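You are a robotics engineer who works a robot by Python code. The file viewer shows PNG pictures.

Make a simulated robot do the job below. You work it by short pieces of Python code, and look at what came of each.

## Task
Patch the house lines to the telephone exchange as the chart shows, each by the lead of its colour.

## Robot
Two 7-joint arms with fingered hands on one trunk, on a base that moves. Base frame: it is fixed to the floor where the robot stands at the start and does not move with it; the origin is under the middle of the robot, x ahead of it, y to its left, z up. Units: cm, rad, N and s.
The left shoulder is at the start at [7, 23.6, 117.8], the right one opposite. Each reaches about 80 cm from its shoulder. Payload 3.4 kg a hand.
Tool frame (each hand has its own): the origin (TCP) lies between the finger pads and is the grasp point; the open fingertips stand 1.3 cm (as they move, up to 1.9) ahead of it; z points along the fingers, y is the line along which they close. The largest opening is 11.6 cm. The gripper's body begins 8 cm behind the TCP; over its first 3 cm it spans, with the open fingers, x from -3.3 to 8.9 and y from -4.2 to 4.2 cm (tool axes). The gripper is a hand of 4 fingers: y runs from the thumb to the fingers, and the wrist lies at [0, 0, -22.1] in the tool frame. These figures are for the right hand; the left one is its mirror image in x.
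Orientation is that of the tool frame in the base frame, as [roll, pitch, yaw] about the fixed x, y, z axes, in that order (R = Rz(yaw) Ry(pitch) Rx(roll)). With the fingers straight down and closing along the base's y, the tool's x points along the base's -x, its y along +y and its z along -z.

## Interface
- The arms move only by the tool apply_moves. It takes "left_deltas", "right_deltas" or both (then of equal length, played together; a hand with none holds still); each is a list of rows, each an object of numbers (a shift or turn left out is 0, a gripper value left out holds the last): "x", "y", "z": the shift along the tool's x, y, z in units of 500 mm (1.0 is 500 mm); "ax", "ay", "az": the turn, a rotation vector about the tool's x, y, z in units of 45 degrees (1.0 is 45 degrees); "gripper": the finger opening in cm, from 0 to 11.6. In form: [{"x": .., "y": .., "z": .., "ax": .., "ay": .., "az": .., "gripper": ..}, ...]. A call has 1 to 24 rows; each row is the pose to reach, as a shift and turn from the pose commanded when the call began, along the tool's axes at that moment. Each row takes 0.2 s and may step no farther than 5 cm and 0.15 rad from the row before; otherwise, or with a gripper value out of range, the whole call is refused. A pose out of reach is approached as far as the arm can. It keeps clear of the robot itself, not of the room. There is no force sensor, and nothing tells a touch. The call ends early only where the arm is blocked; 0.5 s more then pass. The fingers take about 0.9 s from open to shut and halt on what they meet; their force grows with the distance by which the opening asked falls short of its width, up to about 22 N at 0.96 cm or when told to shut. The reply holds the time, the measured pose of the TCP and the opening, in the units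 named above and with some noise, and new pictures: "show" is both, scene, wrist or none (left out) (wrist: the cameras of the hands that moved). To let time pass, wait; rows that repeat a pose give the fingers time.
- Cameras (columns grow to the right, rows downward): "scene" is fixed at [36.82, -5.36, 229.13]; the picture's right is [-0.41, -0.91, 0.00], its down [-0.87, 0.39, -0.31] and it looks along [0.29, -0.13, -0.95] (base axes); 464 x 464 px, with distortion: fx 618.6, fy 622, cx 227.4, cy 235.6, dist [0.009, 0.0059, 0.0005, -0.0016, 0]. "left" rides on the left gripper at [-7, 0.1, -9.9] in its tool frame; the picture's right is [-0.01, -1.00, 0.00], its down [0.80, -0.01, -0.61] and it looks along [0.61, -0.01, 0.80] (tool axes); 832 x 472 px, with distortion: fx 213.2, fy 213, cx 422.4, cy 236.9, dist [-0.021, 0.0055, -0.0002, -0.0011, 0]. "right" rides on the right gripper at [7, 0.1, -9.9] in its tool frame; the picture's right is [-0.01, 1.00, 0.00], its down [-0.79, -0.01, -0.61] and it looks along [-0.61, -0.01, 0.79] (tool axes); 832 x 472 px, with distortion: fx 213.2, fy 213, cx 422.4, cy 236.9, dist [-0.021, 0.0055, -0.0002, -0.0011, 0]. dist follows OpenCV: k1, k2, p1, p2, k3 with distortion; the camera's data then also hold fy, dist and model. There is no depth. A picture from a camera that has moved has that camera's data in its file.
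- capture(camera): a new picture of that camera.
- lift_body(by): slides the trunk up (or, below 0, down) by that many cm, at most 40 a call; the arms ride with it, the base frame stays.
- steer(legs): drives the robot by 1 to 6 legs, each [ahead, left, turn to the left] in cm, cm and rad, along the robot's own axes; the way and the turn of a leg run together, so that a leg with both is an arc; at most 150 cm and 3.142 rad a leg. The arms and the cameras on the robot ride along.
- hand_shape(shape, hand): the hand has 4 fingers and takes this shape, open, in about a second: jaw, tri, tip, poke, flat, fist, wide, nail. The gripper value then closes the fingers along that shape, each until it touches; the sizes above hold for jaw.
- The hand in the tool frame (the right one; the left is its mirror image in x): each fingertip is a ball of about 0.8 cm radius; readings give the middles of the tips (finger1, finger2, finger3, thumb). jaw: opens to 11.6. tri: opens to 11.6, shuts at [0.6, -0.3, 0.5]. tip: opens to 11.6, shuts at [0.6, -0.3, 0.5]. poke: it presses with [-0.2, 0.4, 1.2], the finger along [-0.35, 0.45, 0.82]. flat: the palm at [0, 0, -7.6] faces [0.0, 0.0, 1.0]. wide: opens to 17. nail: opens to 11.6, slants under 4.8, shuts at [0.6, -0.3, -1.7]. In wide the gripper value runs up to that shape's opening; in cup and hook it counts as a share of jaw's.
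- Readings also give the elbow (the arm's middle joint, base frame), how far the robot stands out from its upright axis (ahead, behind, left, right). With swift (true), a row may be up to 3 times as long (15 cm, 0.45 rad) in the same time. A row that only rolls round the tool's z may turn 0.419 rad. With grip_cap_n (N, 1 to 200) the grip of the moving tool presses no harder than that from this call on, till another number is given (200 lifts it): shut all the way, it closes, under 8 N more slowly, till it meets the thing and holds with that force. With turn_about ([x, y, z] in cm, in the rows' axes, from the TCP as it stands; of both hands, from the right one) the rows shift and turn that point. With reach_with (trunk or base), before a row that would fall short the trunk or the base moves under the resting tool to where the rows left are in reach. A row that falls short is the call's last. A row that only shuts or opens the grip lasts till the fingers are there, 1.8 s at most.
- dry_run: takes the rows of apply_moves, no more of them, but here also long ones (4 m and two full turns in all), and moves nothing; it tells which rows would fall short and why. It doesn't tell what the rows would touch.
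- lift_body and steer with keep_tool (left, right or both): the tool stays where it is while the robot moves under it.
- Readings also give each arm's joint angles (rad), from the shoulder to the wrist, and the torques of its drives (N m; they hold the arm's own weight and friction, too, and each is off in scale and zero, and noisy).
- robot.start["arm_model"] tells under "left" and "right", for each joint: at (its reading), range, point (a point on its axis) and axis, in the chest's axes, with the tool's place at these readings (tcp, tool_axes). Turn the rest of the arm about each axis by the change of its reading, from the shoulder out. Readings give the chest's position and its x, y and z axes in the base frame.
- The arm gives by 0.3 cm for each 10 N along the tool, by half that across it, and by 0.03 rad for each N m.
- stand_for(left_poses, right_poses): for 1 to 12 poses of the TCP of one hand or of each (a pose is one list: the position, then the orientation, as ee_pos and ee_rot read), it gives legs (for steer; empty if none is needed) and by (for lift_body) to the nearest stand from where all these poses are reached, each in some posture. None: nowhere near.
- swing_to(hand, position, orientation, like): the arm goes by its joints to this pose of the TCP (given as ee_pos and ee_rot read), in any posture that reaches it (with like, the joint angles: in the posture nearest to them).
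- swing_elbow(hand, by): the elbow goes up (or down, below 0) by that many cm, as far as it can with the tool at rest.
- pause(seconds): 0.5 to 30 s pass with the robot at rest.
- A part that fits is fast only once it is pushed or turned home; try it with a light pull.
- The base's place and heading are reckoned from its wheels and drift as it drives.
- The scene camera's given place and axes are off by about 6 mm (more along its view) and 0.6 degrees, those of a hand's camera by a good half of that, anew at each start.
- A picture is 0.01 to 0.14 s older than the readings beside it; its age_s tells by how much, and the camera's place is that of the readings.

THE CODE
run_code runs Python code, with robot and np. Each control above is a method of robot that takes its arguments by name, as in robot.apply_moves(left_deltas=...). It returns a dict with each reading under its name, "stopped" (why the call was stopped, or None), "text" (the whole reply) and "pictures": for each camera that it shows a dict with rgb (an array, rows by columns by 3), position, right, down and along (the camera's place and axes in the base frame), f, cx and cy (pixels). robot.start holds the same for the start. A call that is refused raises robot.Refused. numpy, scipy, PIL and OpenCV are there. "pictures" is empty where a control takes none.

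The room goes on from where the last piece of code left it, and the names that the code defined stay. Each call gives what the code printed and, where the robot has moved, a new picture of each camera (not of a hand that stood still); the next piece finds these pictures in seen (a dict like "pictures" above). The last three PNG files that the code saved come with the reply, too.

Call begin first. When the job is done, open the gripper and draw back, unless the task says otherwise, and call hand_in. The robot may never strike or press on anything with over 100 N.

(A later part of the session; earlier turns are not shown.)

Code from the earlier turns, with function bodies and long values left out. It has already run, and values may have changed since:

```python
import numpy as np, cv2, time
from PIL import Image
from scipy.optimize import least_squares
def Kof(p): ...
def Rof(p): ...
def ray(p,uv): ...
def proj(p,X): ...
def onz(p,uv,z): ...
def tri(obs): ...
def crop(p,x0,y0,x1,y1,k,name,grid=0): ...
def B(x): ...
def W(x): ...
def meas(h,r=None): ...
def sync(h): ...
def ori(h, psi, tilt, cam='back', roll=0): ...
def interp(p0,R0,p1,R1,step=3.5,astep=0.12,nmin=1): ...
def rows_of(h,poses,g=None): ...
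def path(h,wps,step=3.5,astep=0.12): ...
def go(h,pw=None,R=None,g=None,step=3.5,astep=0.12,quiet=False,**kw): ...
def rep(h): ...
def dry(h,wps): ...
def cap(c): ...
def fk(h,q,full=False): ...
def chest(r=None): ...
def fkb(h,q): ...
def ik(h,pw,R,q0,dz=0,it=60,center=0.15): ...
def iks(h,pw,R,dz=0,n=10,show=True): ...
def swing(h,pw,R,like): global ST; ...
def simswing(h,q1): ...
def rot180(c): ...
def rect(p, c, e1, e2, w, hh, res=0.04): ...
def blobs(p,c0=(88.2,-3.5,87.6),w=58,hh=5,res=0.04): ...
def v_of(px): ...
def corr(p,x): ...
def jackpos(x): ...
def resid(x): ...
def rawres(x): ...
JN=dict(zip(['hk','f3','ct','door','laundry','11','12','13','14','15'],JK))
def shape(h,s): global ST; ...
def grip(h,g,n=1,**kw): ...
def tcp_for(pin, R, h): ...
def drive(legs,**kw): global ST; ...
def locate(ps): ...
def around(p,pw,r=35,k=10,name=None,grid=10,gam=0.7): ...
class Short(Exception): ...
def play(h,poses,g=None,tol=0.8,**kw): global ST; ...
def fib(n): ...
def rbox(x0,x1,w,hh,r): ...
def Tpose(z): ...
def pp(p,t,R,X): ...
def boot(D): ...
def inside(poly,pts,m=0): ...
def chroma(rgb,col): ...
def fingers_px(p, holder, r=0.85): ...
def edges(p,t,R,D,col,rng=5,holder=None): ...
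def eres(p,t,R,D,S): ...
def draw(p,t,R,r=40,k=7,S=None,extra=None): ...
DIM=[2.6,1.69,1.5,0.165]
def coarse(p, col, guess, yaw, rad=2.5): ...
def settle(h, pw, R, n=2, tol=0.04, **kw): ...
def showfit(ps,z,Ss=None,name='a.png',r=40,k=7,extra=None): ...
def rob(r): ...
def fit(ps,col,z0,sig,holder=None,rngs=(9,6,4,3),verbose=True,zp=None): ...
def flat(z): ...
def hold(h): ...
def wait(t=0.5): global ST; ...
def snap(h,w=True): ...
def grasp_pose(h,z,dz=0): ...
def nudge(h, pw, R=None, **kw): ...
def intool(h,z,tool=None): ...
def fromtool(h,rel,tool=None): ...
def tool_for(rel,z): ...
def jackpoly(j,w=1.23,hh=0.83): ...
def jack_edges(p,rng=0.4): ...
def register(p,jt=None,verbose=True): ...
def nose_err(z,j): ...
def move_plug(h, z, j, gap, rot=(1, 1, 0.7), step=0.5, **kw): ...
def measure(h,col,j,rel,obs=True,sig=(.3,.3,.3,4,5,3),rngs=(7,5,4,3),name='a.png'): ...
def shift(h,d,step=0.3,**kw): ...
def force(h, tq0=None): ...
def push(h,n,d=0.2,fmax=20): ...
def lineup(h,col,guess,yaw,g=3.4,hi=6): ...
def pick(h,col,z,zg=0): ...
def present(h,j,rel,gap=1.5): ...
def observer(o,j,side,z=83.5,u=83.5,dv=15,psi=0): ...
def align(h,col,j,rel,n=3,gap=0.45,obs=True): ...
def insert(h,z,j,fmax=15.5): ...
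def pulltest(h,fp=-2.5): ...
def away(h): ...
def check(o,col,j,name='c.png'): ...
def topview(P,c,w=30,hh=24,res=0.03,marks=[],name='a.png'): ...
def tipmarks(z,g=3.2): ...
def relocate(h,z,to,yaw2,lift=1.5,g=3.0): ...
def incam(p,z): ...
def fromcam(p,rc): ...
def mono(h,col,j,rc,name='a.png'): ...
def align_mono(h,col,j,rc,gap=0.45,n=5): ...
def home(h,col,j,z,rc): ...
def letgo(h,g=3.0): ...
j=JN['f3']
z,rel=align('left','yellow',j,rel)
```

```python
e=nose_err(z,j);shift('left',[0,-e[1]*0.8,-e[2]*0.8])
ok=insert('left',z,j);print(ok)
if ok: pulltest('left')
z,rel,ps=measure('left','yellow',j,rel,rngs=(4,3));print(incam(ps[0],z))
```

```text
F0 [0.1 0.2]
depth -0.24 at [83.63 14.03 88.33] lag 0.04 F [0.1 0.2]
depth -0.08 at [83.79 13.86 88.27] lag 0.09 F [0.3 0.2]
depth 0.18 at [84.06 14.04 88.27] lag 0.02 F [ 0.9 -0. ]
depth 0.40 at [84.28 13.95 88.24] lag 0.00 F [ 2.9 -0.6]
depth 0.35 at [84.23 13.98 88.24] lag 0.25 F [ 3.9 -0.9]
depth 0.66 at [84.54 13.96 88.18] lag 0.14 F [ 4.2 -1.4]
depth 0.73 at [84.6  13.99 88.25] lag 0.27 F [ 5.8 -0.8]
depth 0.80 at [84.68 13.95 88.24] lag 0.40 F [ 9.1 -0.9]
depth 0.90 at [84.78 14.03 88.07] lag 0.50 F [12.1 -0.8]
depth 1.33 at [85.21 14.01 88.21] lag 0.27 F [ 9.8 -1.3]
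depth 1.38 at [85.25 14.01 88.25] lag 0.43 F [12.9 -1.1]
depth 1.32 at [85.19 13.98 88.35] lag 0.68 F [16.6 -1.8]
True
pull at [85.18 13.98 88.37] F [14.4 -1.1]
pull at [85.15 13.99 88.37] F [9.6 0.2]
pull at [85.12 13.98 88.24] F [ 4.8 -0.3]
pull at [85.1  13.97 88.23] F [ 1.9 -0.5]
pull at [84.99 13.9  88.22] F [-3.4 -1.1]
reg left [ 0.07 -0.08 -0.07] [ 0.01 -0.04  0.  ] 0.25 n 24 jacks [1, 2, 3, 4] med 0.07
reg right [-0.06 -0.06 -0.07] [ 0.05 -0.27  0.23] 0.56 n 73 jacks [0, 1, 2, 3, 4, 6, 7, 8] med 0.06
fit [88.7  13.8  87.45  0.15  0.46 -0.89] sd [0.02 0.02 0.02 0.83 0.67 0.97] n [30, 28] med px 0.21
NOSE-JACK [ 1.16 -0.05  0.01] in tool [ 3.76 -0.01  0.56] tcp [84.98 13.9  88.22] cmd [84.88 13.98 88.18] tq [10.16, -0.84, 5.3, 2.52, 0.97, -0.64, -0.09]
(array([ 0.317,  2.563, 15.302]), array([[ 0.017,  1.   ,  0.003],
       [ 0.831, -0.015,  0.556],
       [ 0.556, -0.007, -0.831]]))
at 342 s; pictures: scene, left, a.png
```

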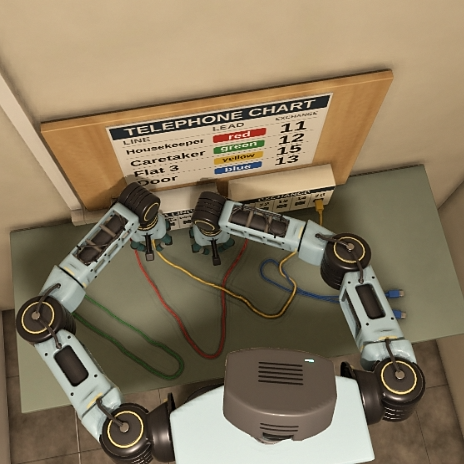

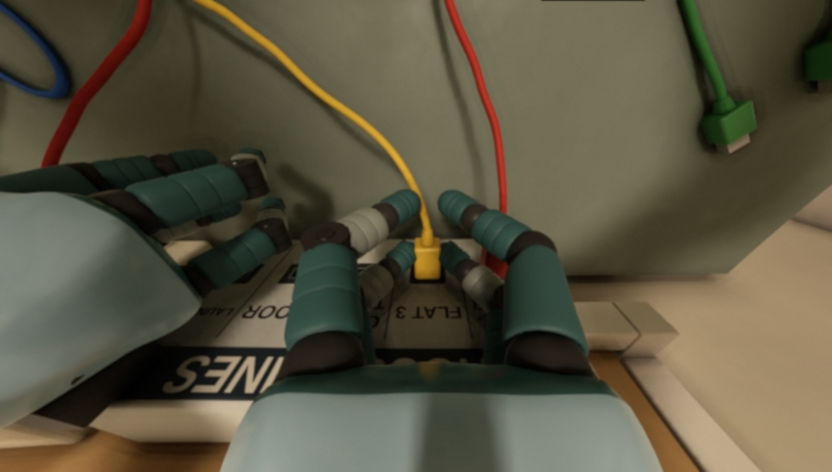

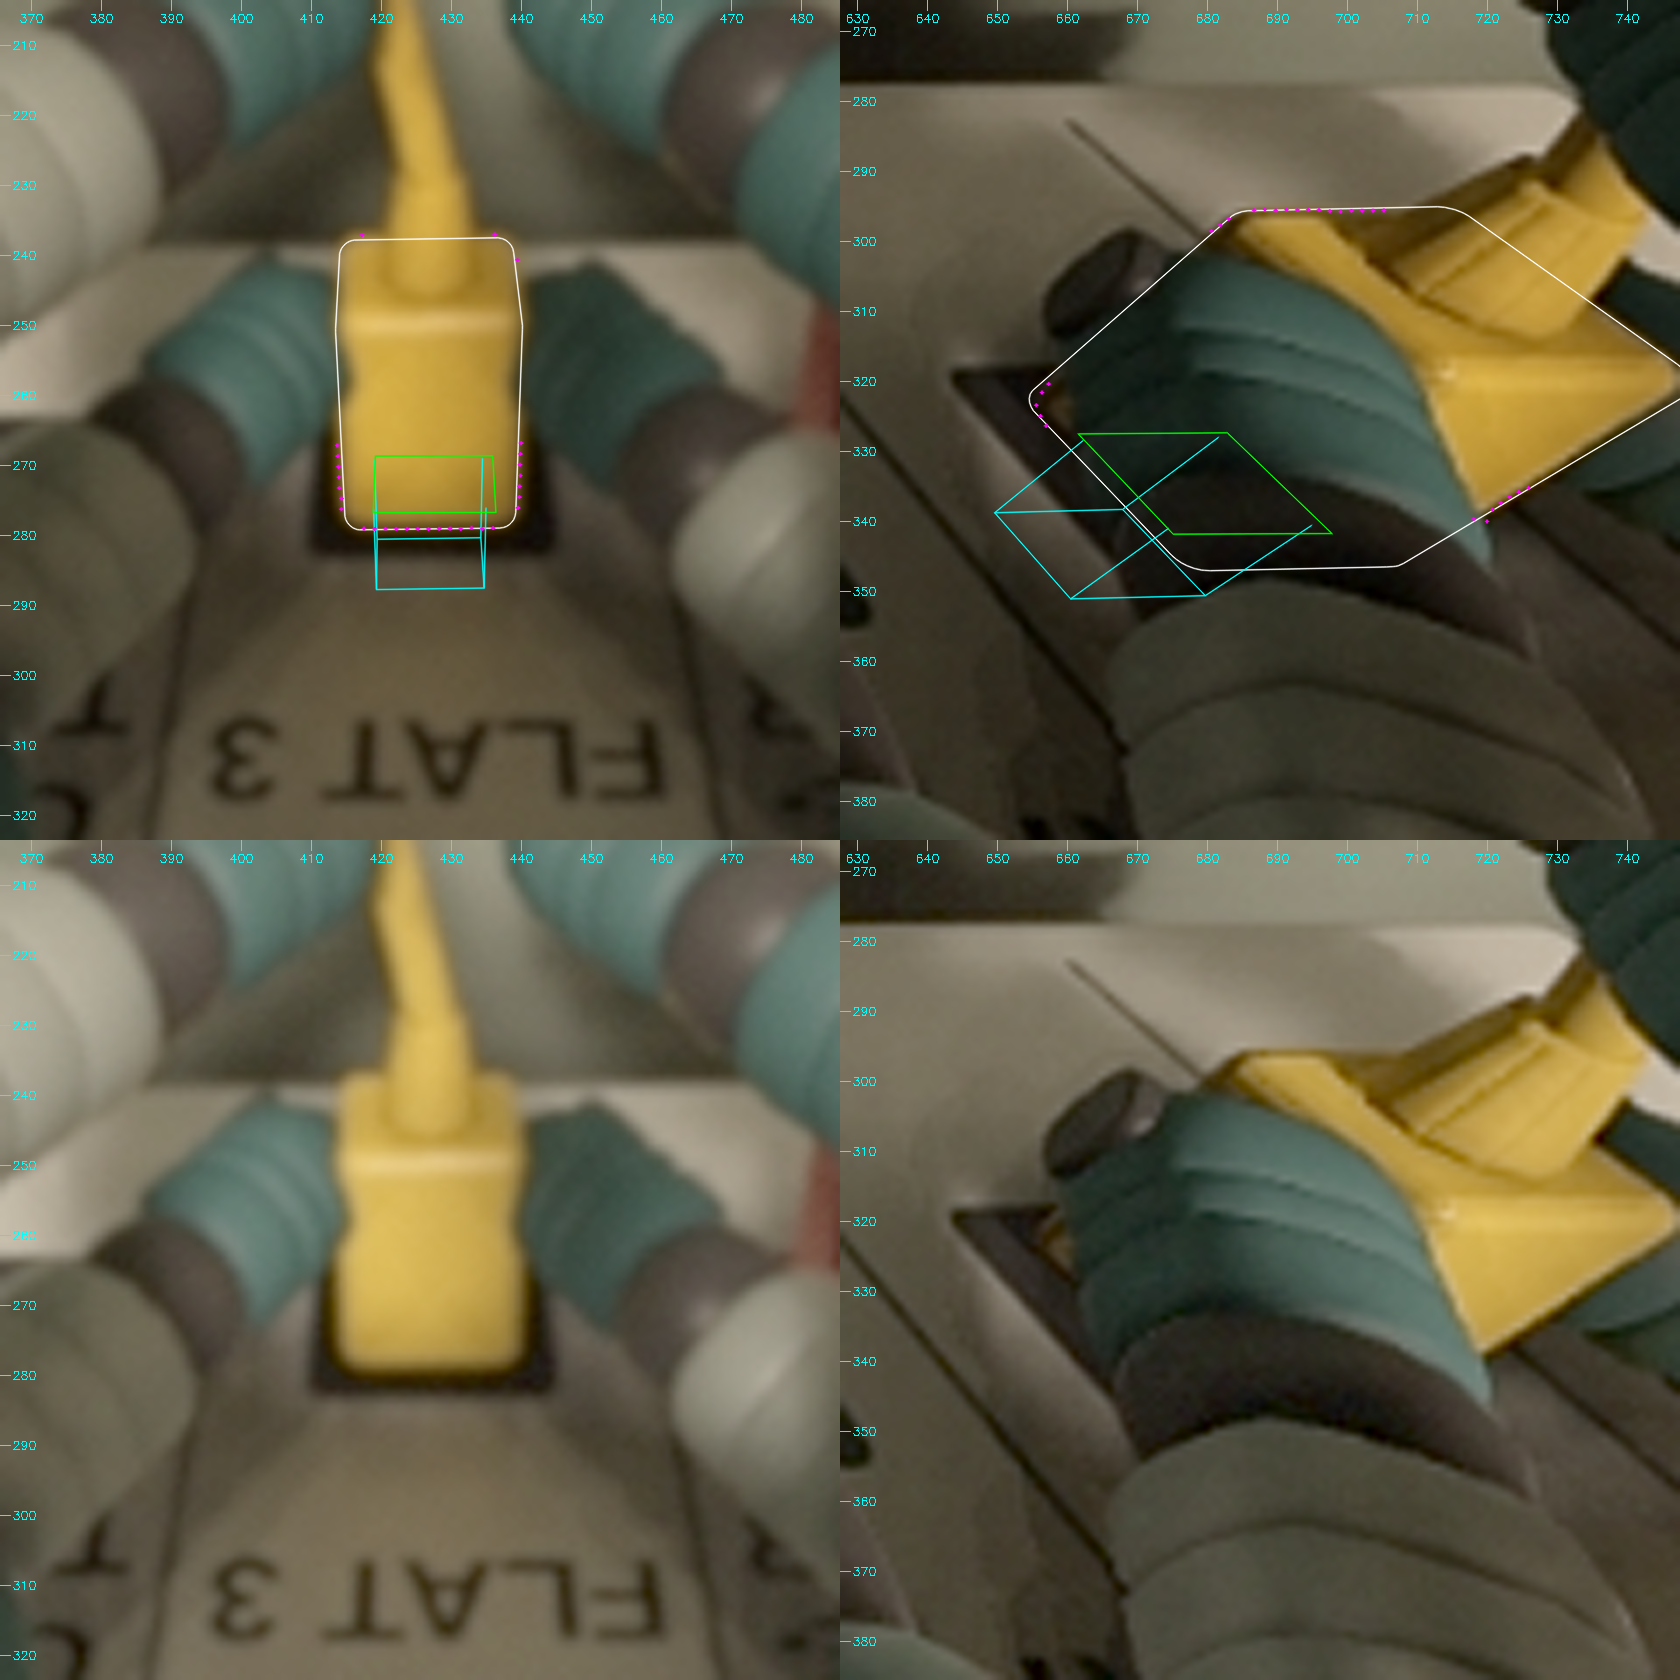

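```python
RC_L=incam(ps[0],z)
letgo('left',2.8);away('left');check('right','yellow',j)
go('right',[81,-1,95],step=2,quiet=True);go('right',[76,-30,97],quiet=True)
go('left',[76,30,97],ori('left',30,0),g=6,quiet=True)
drive([[0,-6,0]])
rep('left');rep('right')
z=lineup('left','green',[80.0,36.7],50)
```

```text
F [ 2.154 -0.649]
grip 2.8 -> 2.65 [[-1.91, 2.16, 0.44], [1.86, 1.4, 0.15], [1.9, -1.42, 0.22], [-1.9, -2.2, 0.5]]
2 [[-1.91, 2.16, 0.44], [1.89, 2.22, 0.37], [1.86, -2.15, 0.36], [-1.9, -2.2, 0.5]]
reg right [-0.09 -0.1  -0.09] [ 0.   -0.23  0.13] 0.81 n 84 jacks [0, 1, 2, 3, 4, 6, 7, 8] med 0.05
fit [88.72 13.89 87.45  0.45 -0.58 -1.53] sd [0.02 0.02 0.01 0.66 0.29 0.35] n [110] med px 0.20
seat [0.02 0.05 0.  ]
stopped None chest [ 33.478  -9.543 117.67 ] [29.91, -16.87, -0.252]
left at [76.16 23.81 96.98] err [0. 0. 0.] rot [0. 0. 0.] g 5.95 q [1.354, 1.314, -1.286, 1.976, 1.545, -1.655, -0.396] elb [ 50.  40. 117.] chest z 117.67
right at [ 76.03 -36.11  96.97] err [0. 0. 0.] rot [0. 0. 0.] g 2.04 q [1.297, 1.14, -1.211, 2.018, 1.515, -1.719, -0.716] elb [ 54. -57. 115.] chest z 117.67
left at [78.27 35.21 87.2 ] err [-0.25  0.28 -0.23] rot [-0.1  0.   0. ] g 5.46 q [1.168, 1.354, -1.354, 1.625, 1.477, -1.395, -0.426] elb [ 48.  40. 115.] chest z 117.76
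coarse [80.92 37.1  80.72 50.    0.    0.  ]
fit [81.08 37.16 80.73 46.59 -0.08  0.04] sd [0.02 0.02 0.03 0.66 0.5  0.48] n [47] med px 0.22
fit [81.08 37.16 80.73 46.56 -0.08  0.04] sd [0.02 0.02 0.03 0.66 0.5  0.48] n [47] med px 0.22
left at [78.71 34.8  83.56] err [ 0.1   0.25 -0.07] rot [-0.1  0.3  0.1] g 3.39 q [1.108, 1.304, -1.379, 1.571, 1.452, -1.318, -0.483] elb [ 49.  40. 114.] chest z 117.76
fit [81.04 37.38 80.73 46.4  -0.12  0.04] sd [0.02 0.02 0.03 0.51 0.5  0.47] n [55] med px 0.21
at 362 s; pictures: scene, right, left, c.png, a.png
```

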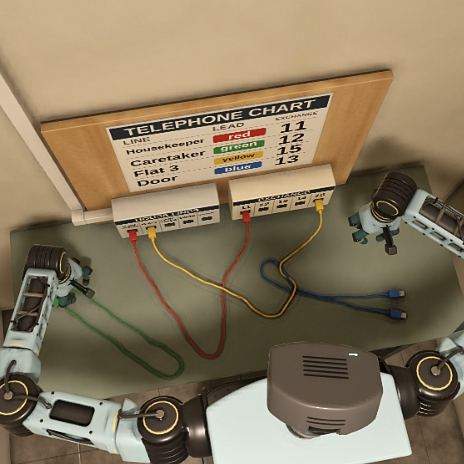

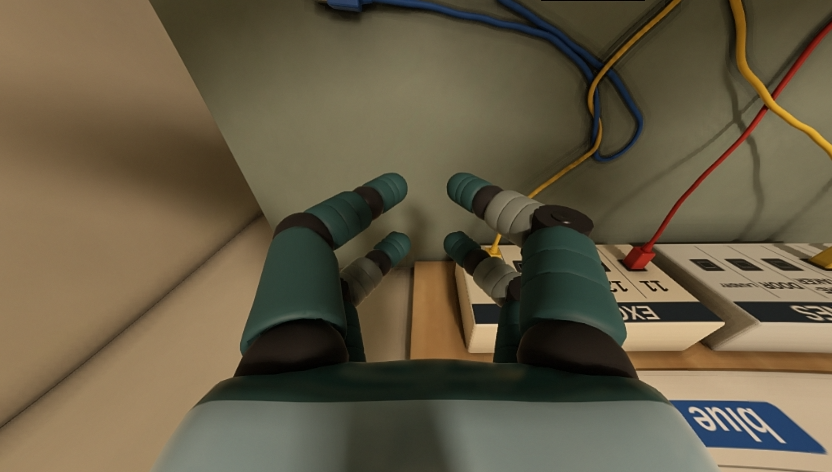

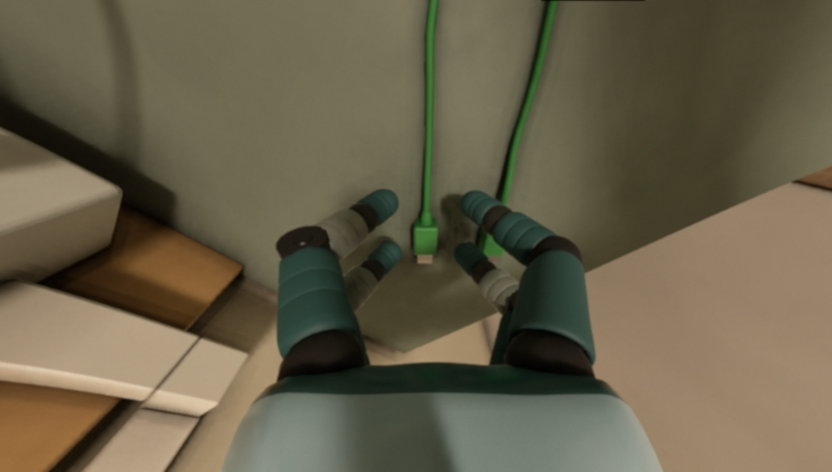

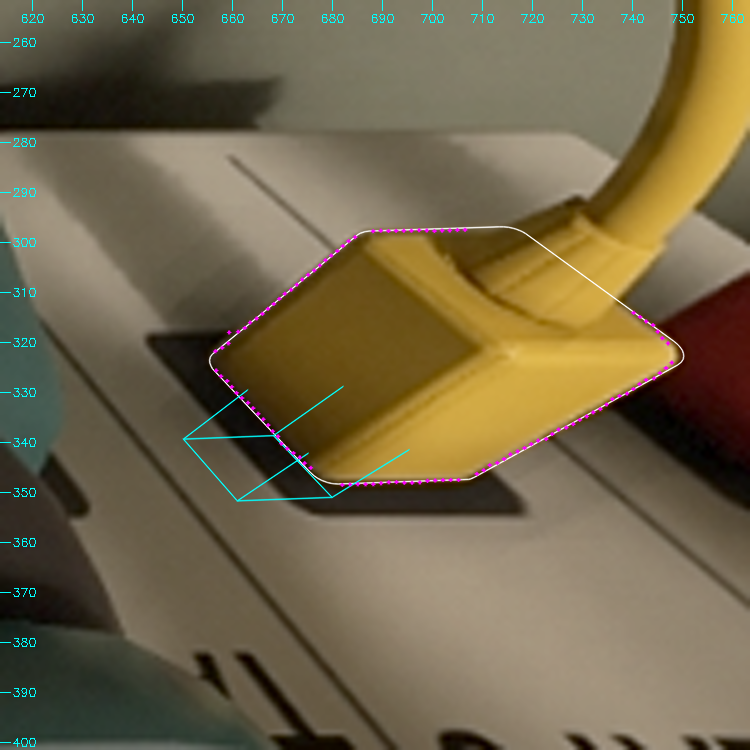

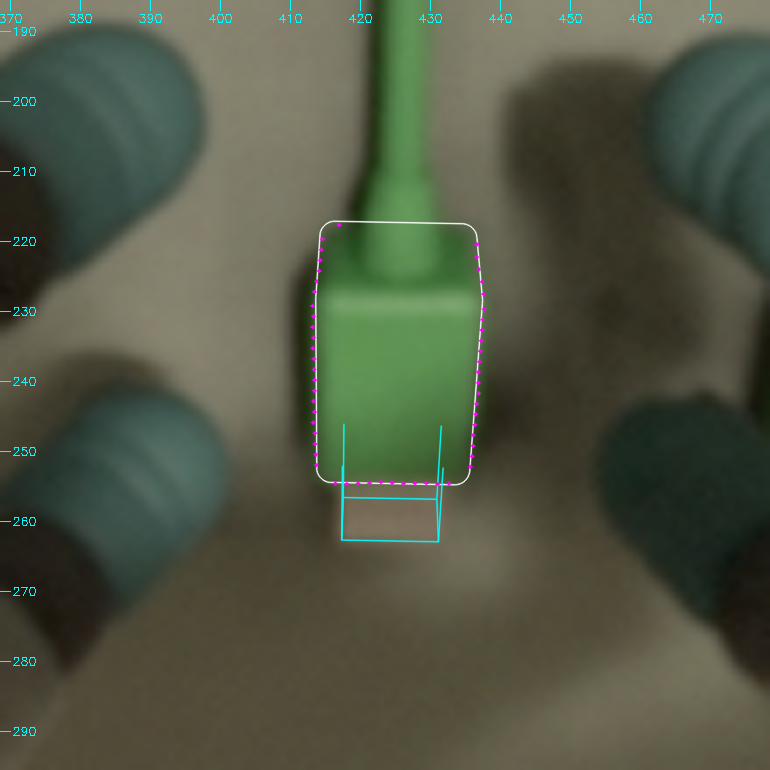

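```python
def chroma(rgb,col):
    r,g,b=[rgb[...,i].astype(np.float32) for i in range(3)]
    return {'blue':b-0.2*r-0.6*g,'red':r-1.15*g,'green':g-0.6*r-0.55*b,'yellow':r-1.6*b}[col]
rel=pick('left','green',z)
```

```text
fit [81.07 37.24 80.74 46.46 -0.23  0.02] sd [0.02 0.02 0.03 0.44 0.49 0.46] n [61] med px 0.16
nudged, off by [0.01 0.02 0.08]
tq [7.78, 5.06, 6.01, 0.81, -0.13, -0.07, 0.05]
grip 2.2 -> 2.18 [[-2.03, 1.78, 0.41], [1.93, 1.97, 0.46], [1.88, -1.9, 0.45], [-1.86, -1.9, 0.38]]
grip 0.9 -> 1.12 [[-1.96, 0.53, 0.14], [1.94, 1.38, 0.43], [1.92, -1.4, 0.43], [-1.86, -0.86, 0.35]]
fit [80.96 37.18 80.72 46.28 -0.05 -0.  ] sd [0.03 0.03 0.03 0.6  0.5  0.49] n [30] med px 0.06
[3.457 0.043 0.809]
[[-1.94, 1.25, 0.46], [1.86, 1.5, 0.45], [1.85, -1.44, 0.46], [-1.87, -1.18, 0.42]]
fit [81.03 37.29 83.68 45.88 -1.77  0.66] sd [0.04 0.04 0.04 0.85 2.27 1.47] n [31] med px 0.12
[3.513 0.077 0.783]
at 370 s; pictures: scene, left, b.png
```

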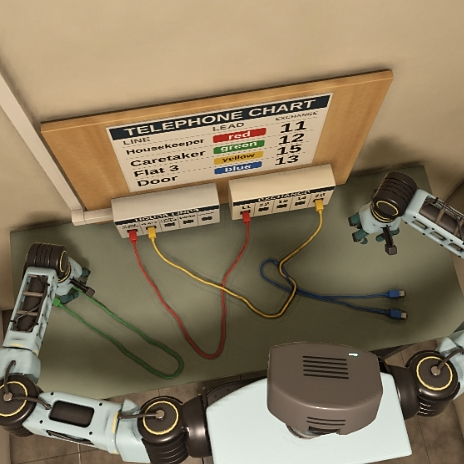

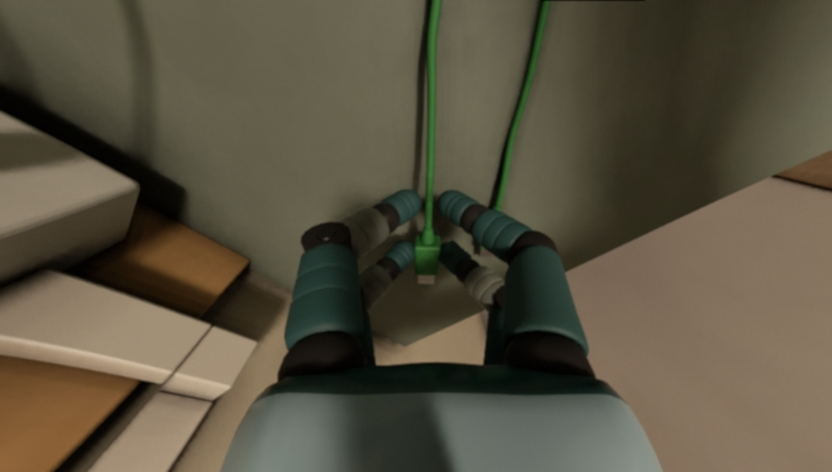

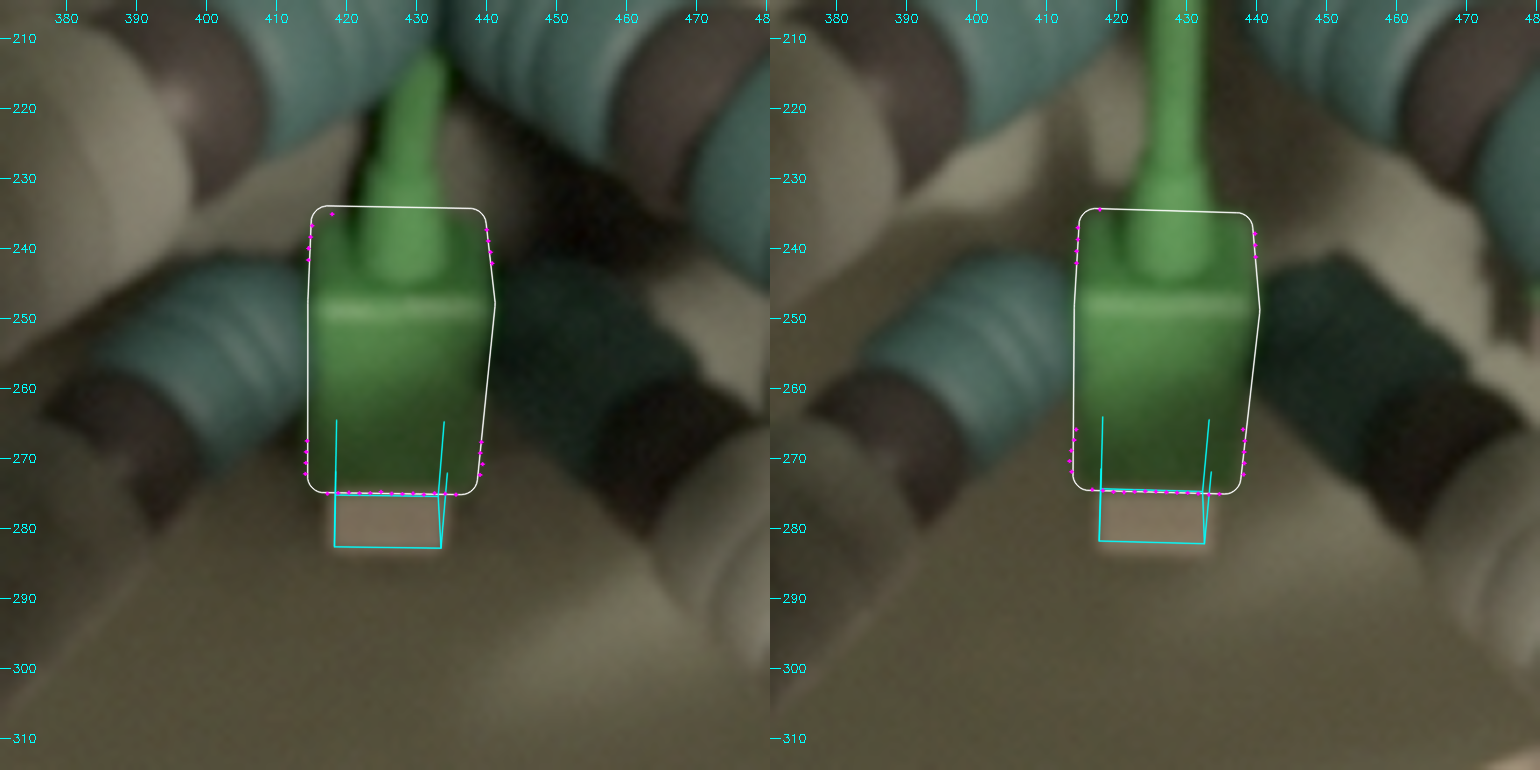

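```python
j=JN['12']
go('left',[78,32,96],step=2,quiet=True)
go('left',[79,10,98],ori('left',0,0),step=2,astep=0.08,quiet=True)
go('left',[77,-14,95],step=2,quiet=True);go('left',[75,-14,90.5],step=1.5)
go('right',[75,-29,95],ori('right',0,0),g=2,quiet=True);go('right',[75.7,-29,86],step=2)
z,rel,ps=measure('left','green',j,rel,True,rngs=(8,5,4,3));rc=incam(ps[0],z);print(rc)
```

```text
left at [ 74.78 -13.82  90.35] err [-0.22  0.18 -0.15] rot [-0.  -0.3  0.2] g 0.92 q [1.295, 0.159, -1.456, 1.593, 1.292, -1.642, -0.157] elb [ 66.  16. 111.] chest z 118.45
right at [ 75.47 -28.74  86.06] err [-0.23  0.26  0.06] rot [-0.1  0.2 -0.1] g 2.04 q [1.101, 0.925, -1.353, 1.969, 1.251, -1.531, -0.552] elb [ 57. -53. 110.] chest z 118.45
reg left [-0.11 -0.01  0.02] [ 0.07 -0.    0.05] 0.08 n 85 jacks [0, 1, 2, 3, 6, 7, 9] med 0.07
reg right [-0.11 -0.08 -0.08] [ 0.11 -0.   -0.05] 0.27 n 17 jacks [4, 5, 8, 9] med 0.09
fit [ 78.36 -13.75  89.74   2.82   3.61   1.08] sd [0.01 0.02 0.02 0.69 0.5  1.03] n [27, 45] med px 0.25
NOSE-JACK [-9.19  0.47  2.36] in tool [ 3.58 -0.08  0.64] tcp [ 74.78 -13.84  90.36] cmd [ 75.  -14.   90.5] tq [10.83, -1.43, 6.39, 1.52, -0.07, 0.0, 0.03]
(array([ 0.307,  2.444, 15.4  ]), array([[ 0.033,  0.999, -0.027],
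       [ 0.828, -0.012,  0.56 ],
       [ 0.56 , -0.041, -0.828]]))
at 383 s; pictures: scene, right, left, a.png
```

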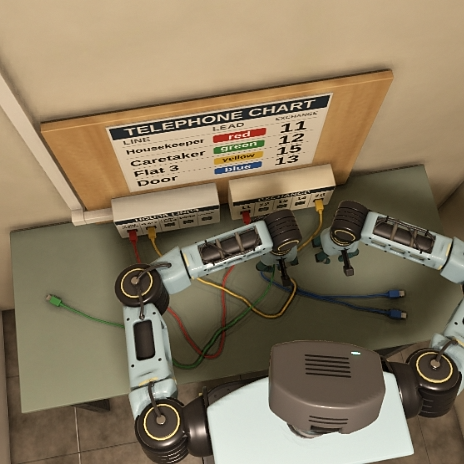

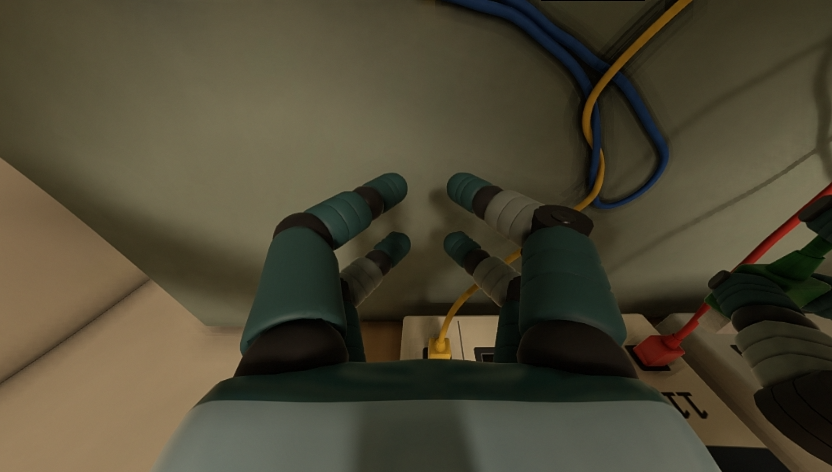

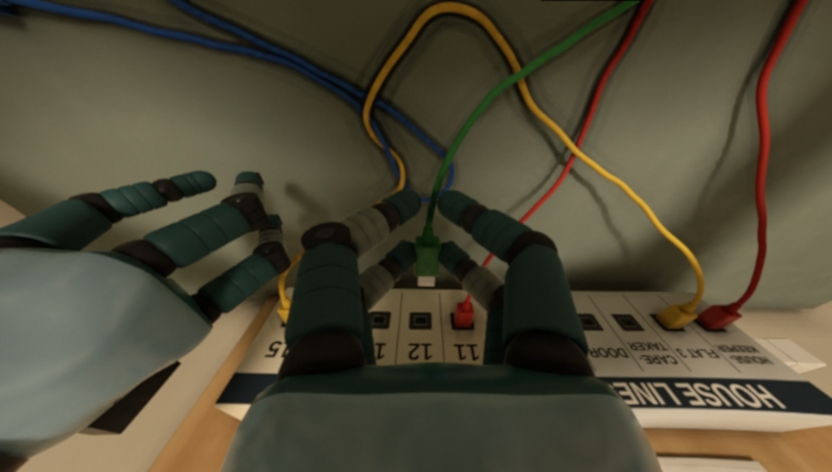

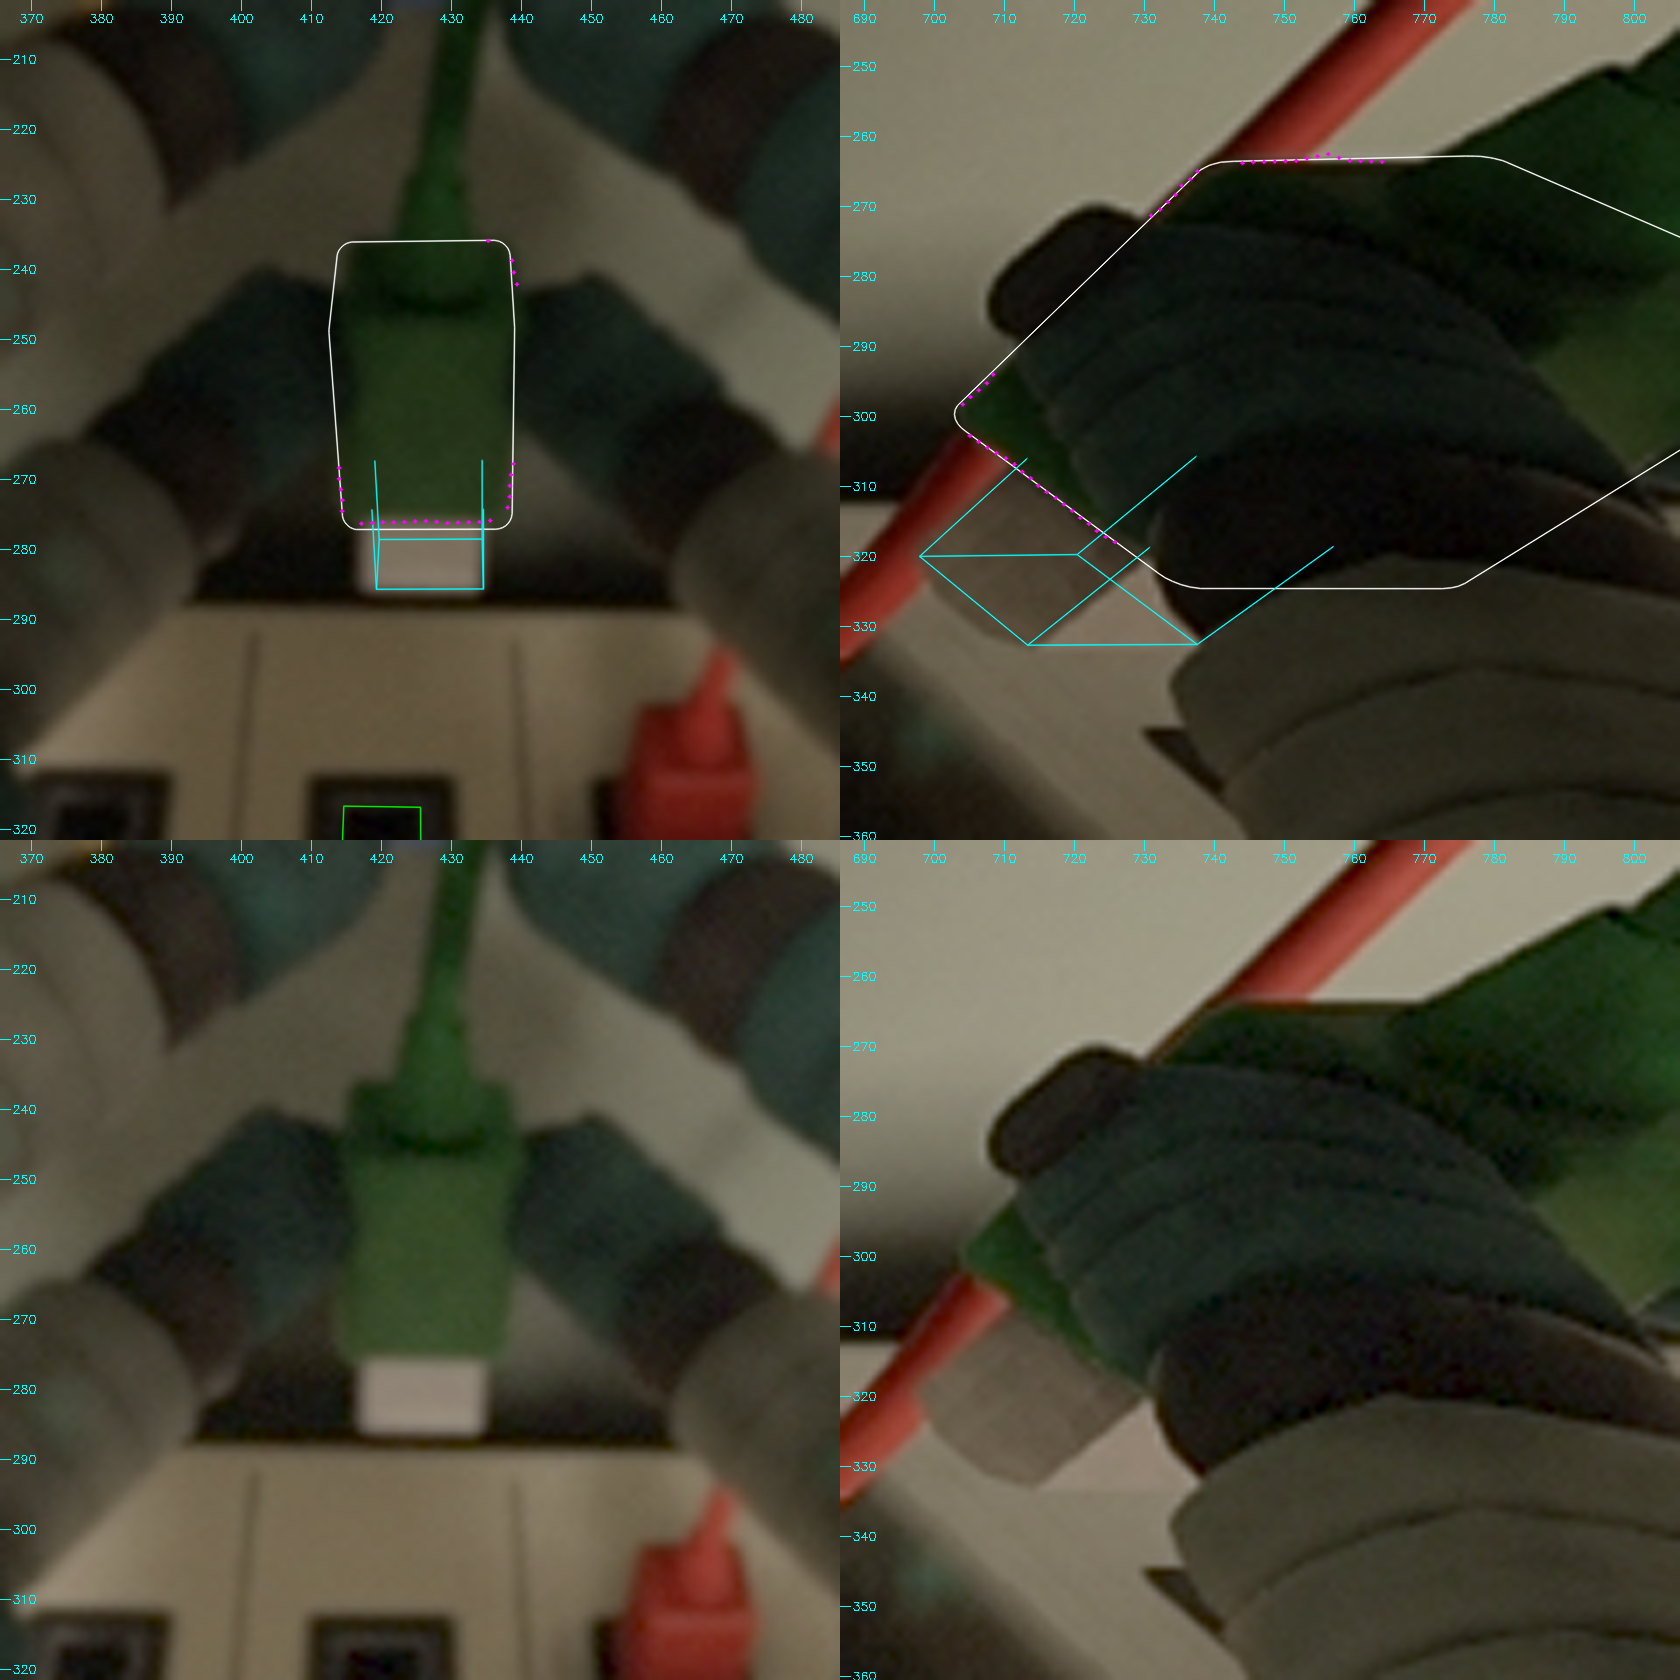

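```python
def refit_cam(h,col,p,z):
    # keep depth and pitch from the side view, let the rest follow the hand's own picture
    rc0=incam(p,z);z0=z.copy()
    for rng in(4,3):
        S=edges(p,*Tpose(z),DIM,col,rng,hold(h))
        f=lambda y:np.r_[rob(eres(p,*Tpose(y),DIM,S)/0.3)*0.6,(incam(p,y)[0][2]-rc0[0][2])/0.01,(y[4]-z0[4])/0.3,(y[3]-z0[3])/3,(y[5]-z0[5]*0.5)/0.7]
        z=least_squares(f,z).x
    print('refit',z.round(2),intool(h,z)[0]);Image.fromarray(draw(p,*Tpose(z),50,7,S)).save('b.png');return incam(p,z)
rc=refit_cam('left','green',ps[0],z);print(rc[0])
go('right',[74,-32,96],step=2,quiet=True)
go('left',[79.5,-14.4,90],step=1.5,quiet=True)
z=align_mono('left','green',j,rc)
```

```text
refit [ 78.3  -13.78  89.69   1.32   3.6    0.54] [ 3.519 -0.049  0.681]
[ 0.277  2.37  15.4  ]
reg left [-0.07 -0.1  -0.08] [ 0.09 -0.02  0.03] 0.18 n 96 jacks [0, 1, 2, 3, 4, 5, 6, 7, 9] med 0.06
NOSE-JACK [-4.54 -0.06  1.89] ang [0.5 3.5 0.6] refit [0.01 0.03 0.  ] tcp [ 79.53 -14.24  90.14] cmd [ 79.5 -14.4  90. ]
reg left [-0.05  0.02 -0.07] [ 0.14 -0.08  0.05] 0.16 n 108 jacks [1, 2, 3, 4, 5, 6, 9] med 0.06
NOSE-JACK [-1.3   0.16 -0.13] ang [0.2 0.5 0.3] refit [0.01 0.03 0.01] tcp [ 82.8  -13.99  88.21] cmd [ 82.78 -14.3   88.34]
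reg left [-0.02  0.01 -0.09] [ 0.06 -0.1   0.  ] 0.3 n 99 jacks [1, 2, 3, 4, 6, 7, 8, 9] med 0.06
NOSE-JACK [-0.39 -0.08 -0.03] ang [ 0.3  0.2 -0. ] refit [0.01 0.03 0.01] tcp [ 83.73 -14.29  88.32] cmd [ 83.64 -14.44  88.5 ]
reg left [-0.1  -0.02 -0.05] [ 0.09 -0.05  0.03] 0.3 n 95 jacks [1, 2, 3, 4, 6, 7, 9] med 0.07
NOSE-JACK [-0.5  -0.09  0.  ] ang [-0.3  0.   0.1] refit [0.01 0.02 0.01] tcp [ 83.56 -14.16  88.39] cmd [ 83.58 -14.34  88.55]
reg left [-0.05 -0.07 -0.13] [ 0.12 -0.04  0.11] 0.29 n 99 jacks [1, 2, 3, 4, 6, 8, 9] med 0.07
NOSE-JACK [-0.47 -0.04  0.02] ang [-0.   0.1  0.1] refit [0.01 0.02 0.01] tcp [ 83.6  -14.15  88.42] cmd [ 83.64 -14.27  88.55]
at 392 s; pictures: scene, right, left, b.png, a.png
```

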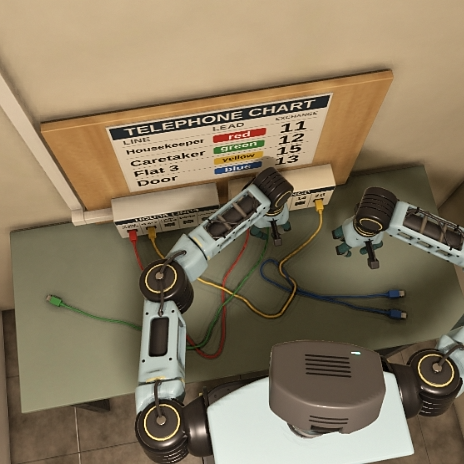

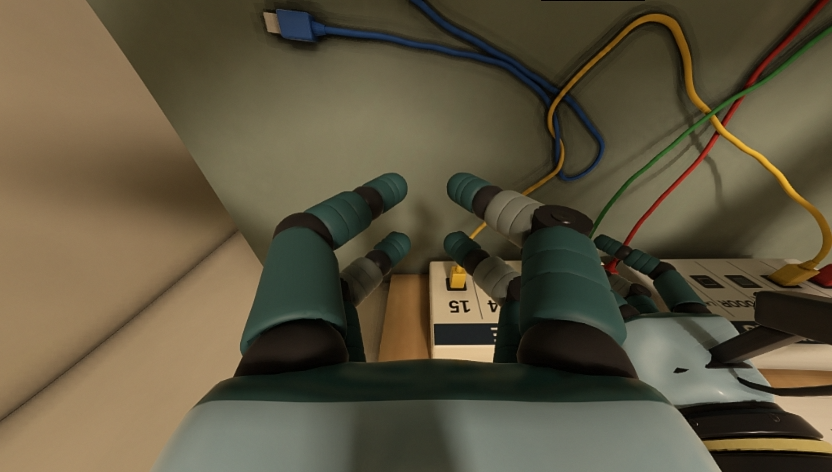

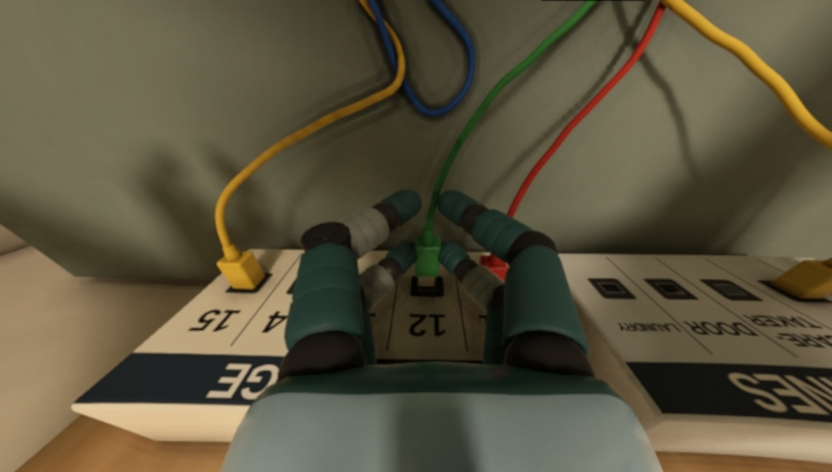

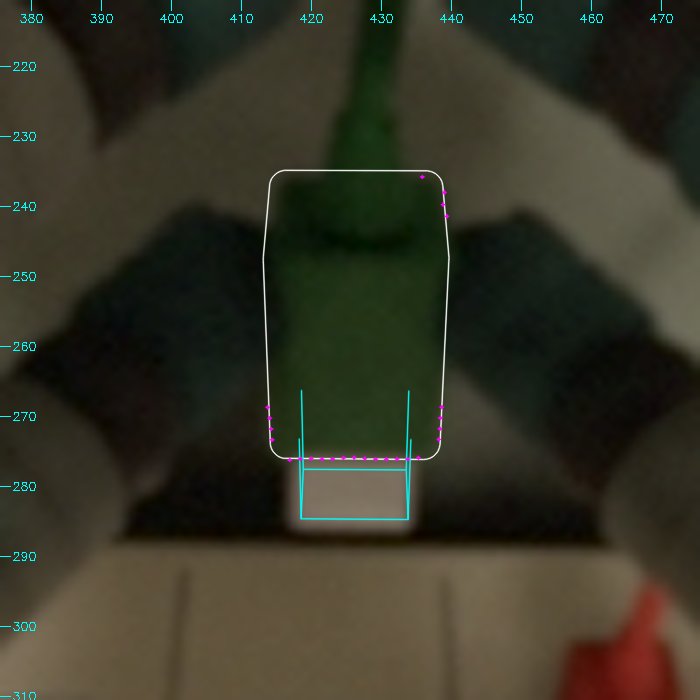

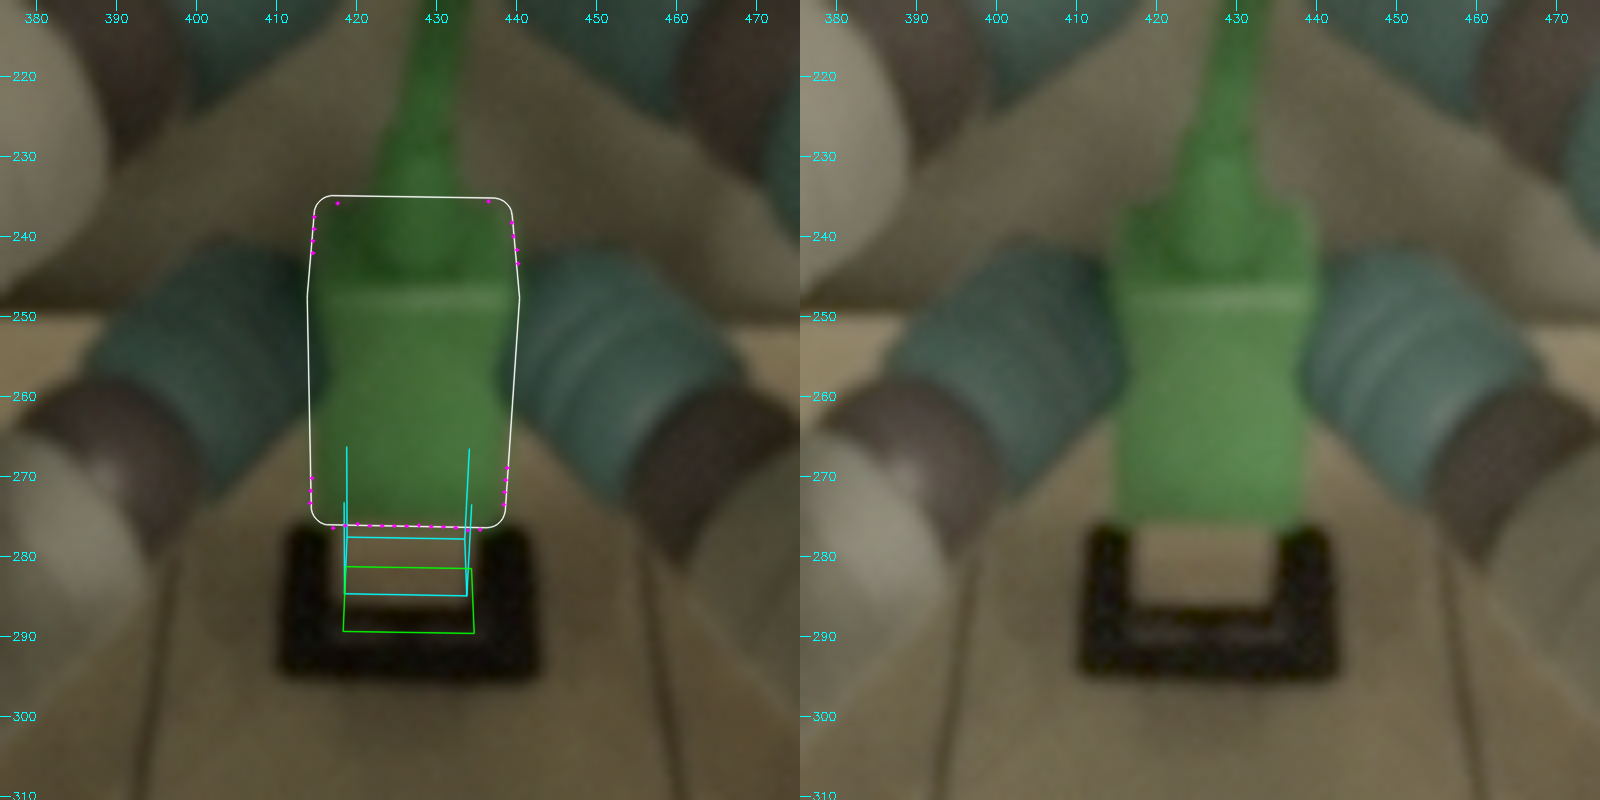

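```python
shift('left',[0,0,-0.04])
ok,z=home('left','green',j,z,rc)
```

```text
F0 [0.2 0.3]
depth -0.22 at [ 83.82 -14.08  88.36] lag 0.01 F [-0.  -0.1]
depth -0.05 at [ 83.99 -14.05  88.36] lag 0.05 F [ 0.1 -0.2]
depth -0.02 at [ 84.02 -14.04  88.43] lag 0.22 F [-0.  -0.4]
depth 0.16 at [ 84.2  -14.14  88.48] lag 0.24 F [ 2.8 -0.6]
depth 0.36 at [ 84.4  -14.06  88.48] lag 0.23 F [ 4.2 -0.6]
depth 0.67 at [ 84.72 -14.02  88.56] lag 0.12 F [4.3 0.1]
depth 0.78 at [ 84.82 -14.03  88.4 ] lag 0.22 F [ 6.7 -1.2]
depth 0.87 at [ 84.91 -14.16  88.36] lag 0.32 F [ 9.9 -1.2]
depth 0.97 at [ 85.02 -14.07  88.48] lag 0.42 F [ 8.1 -0.7]
depth 1.19 at [ 85.23 -14.07  88.41] lag 0.40 F [ 8.3 -0.8]
depth 1.25 at [ 85.29 -14.09  88.44] lag 0.55 F [14.  -1.4]
depth 1.25 at [ 85.29 -14.13  88.44] lag 0.75 F [18.4 -2.4]
home True
pull at [ 85.27 -14.14  88.42] F [14.9 -0.9]
pull at [ 85.26 -14.13  88.41] F [12.9 -0.7]
pull at [ 85.4  -14.15  88.36] F [ 7.8 -0.9]
pull at [ 85.34 -14.13  88.35] F [-0.3  0.8]
pull at [ 85.22 -14.14  88.36] F [-5.   1.4]
reg left [-0.02 -0.01 -0.07] [ 0.05 -0.08 -0.03] 0.19 n 96 jacks [1, 2, 3, 4, 5, 6, 7, 8, 9] med 0.05
NOSE-JACK [ 1.12  0.06 -0.03] ang [0.3 0.2 0. ] refit [0.03 0.04 0.03] tcp [ 85.21 -14.12  88.36] cmd [ 85.04 -14.24  88.49]
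at 403 s; pictures: scene, left, a.png
```

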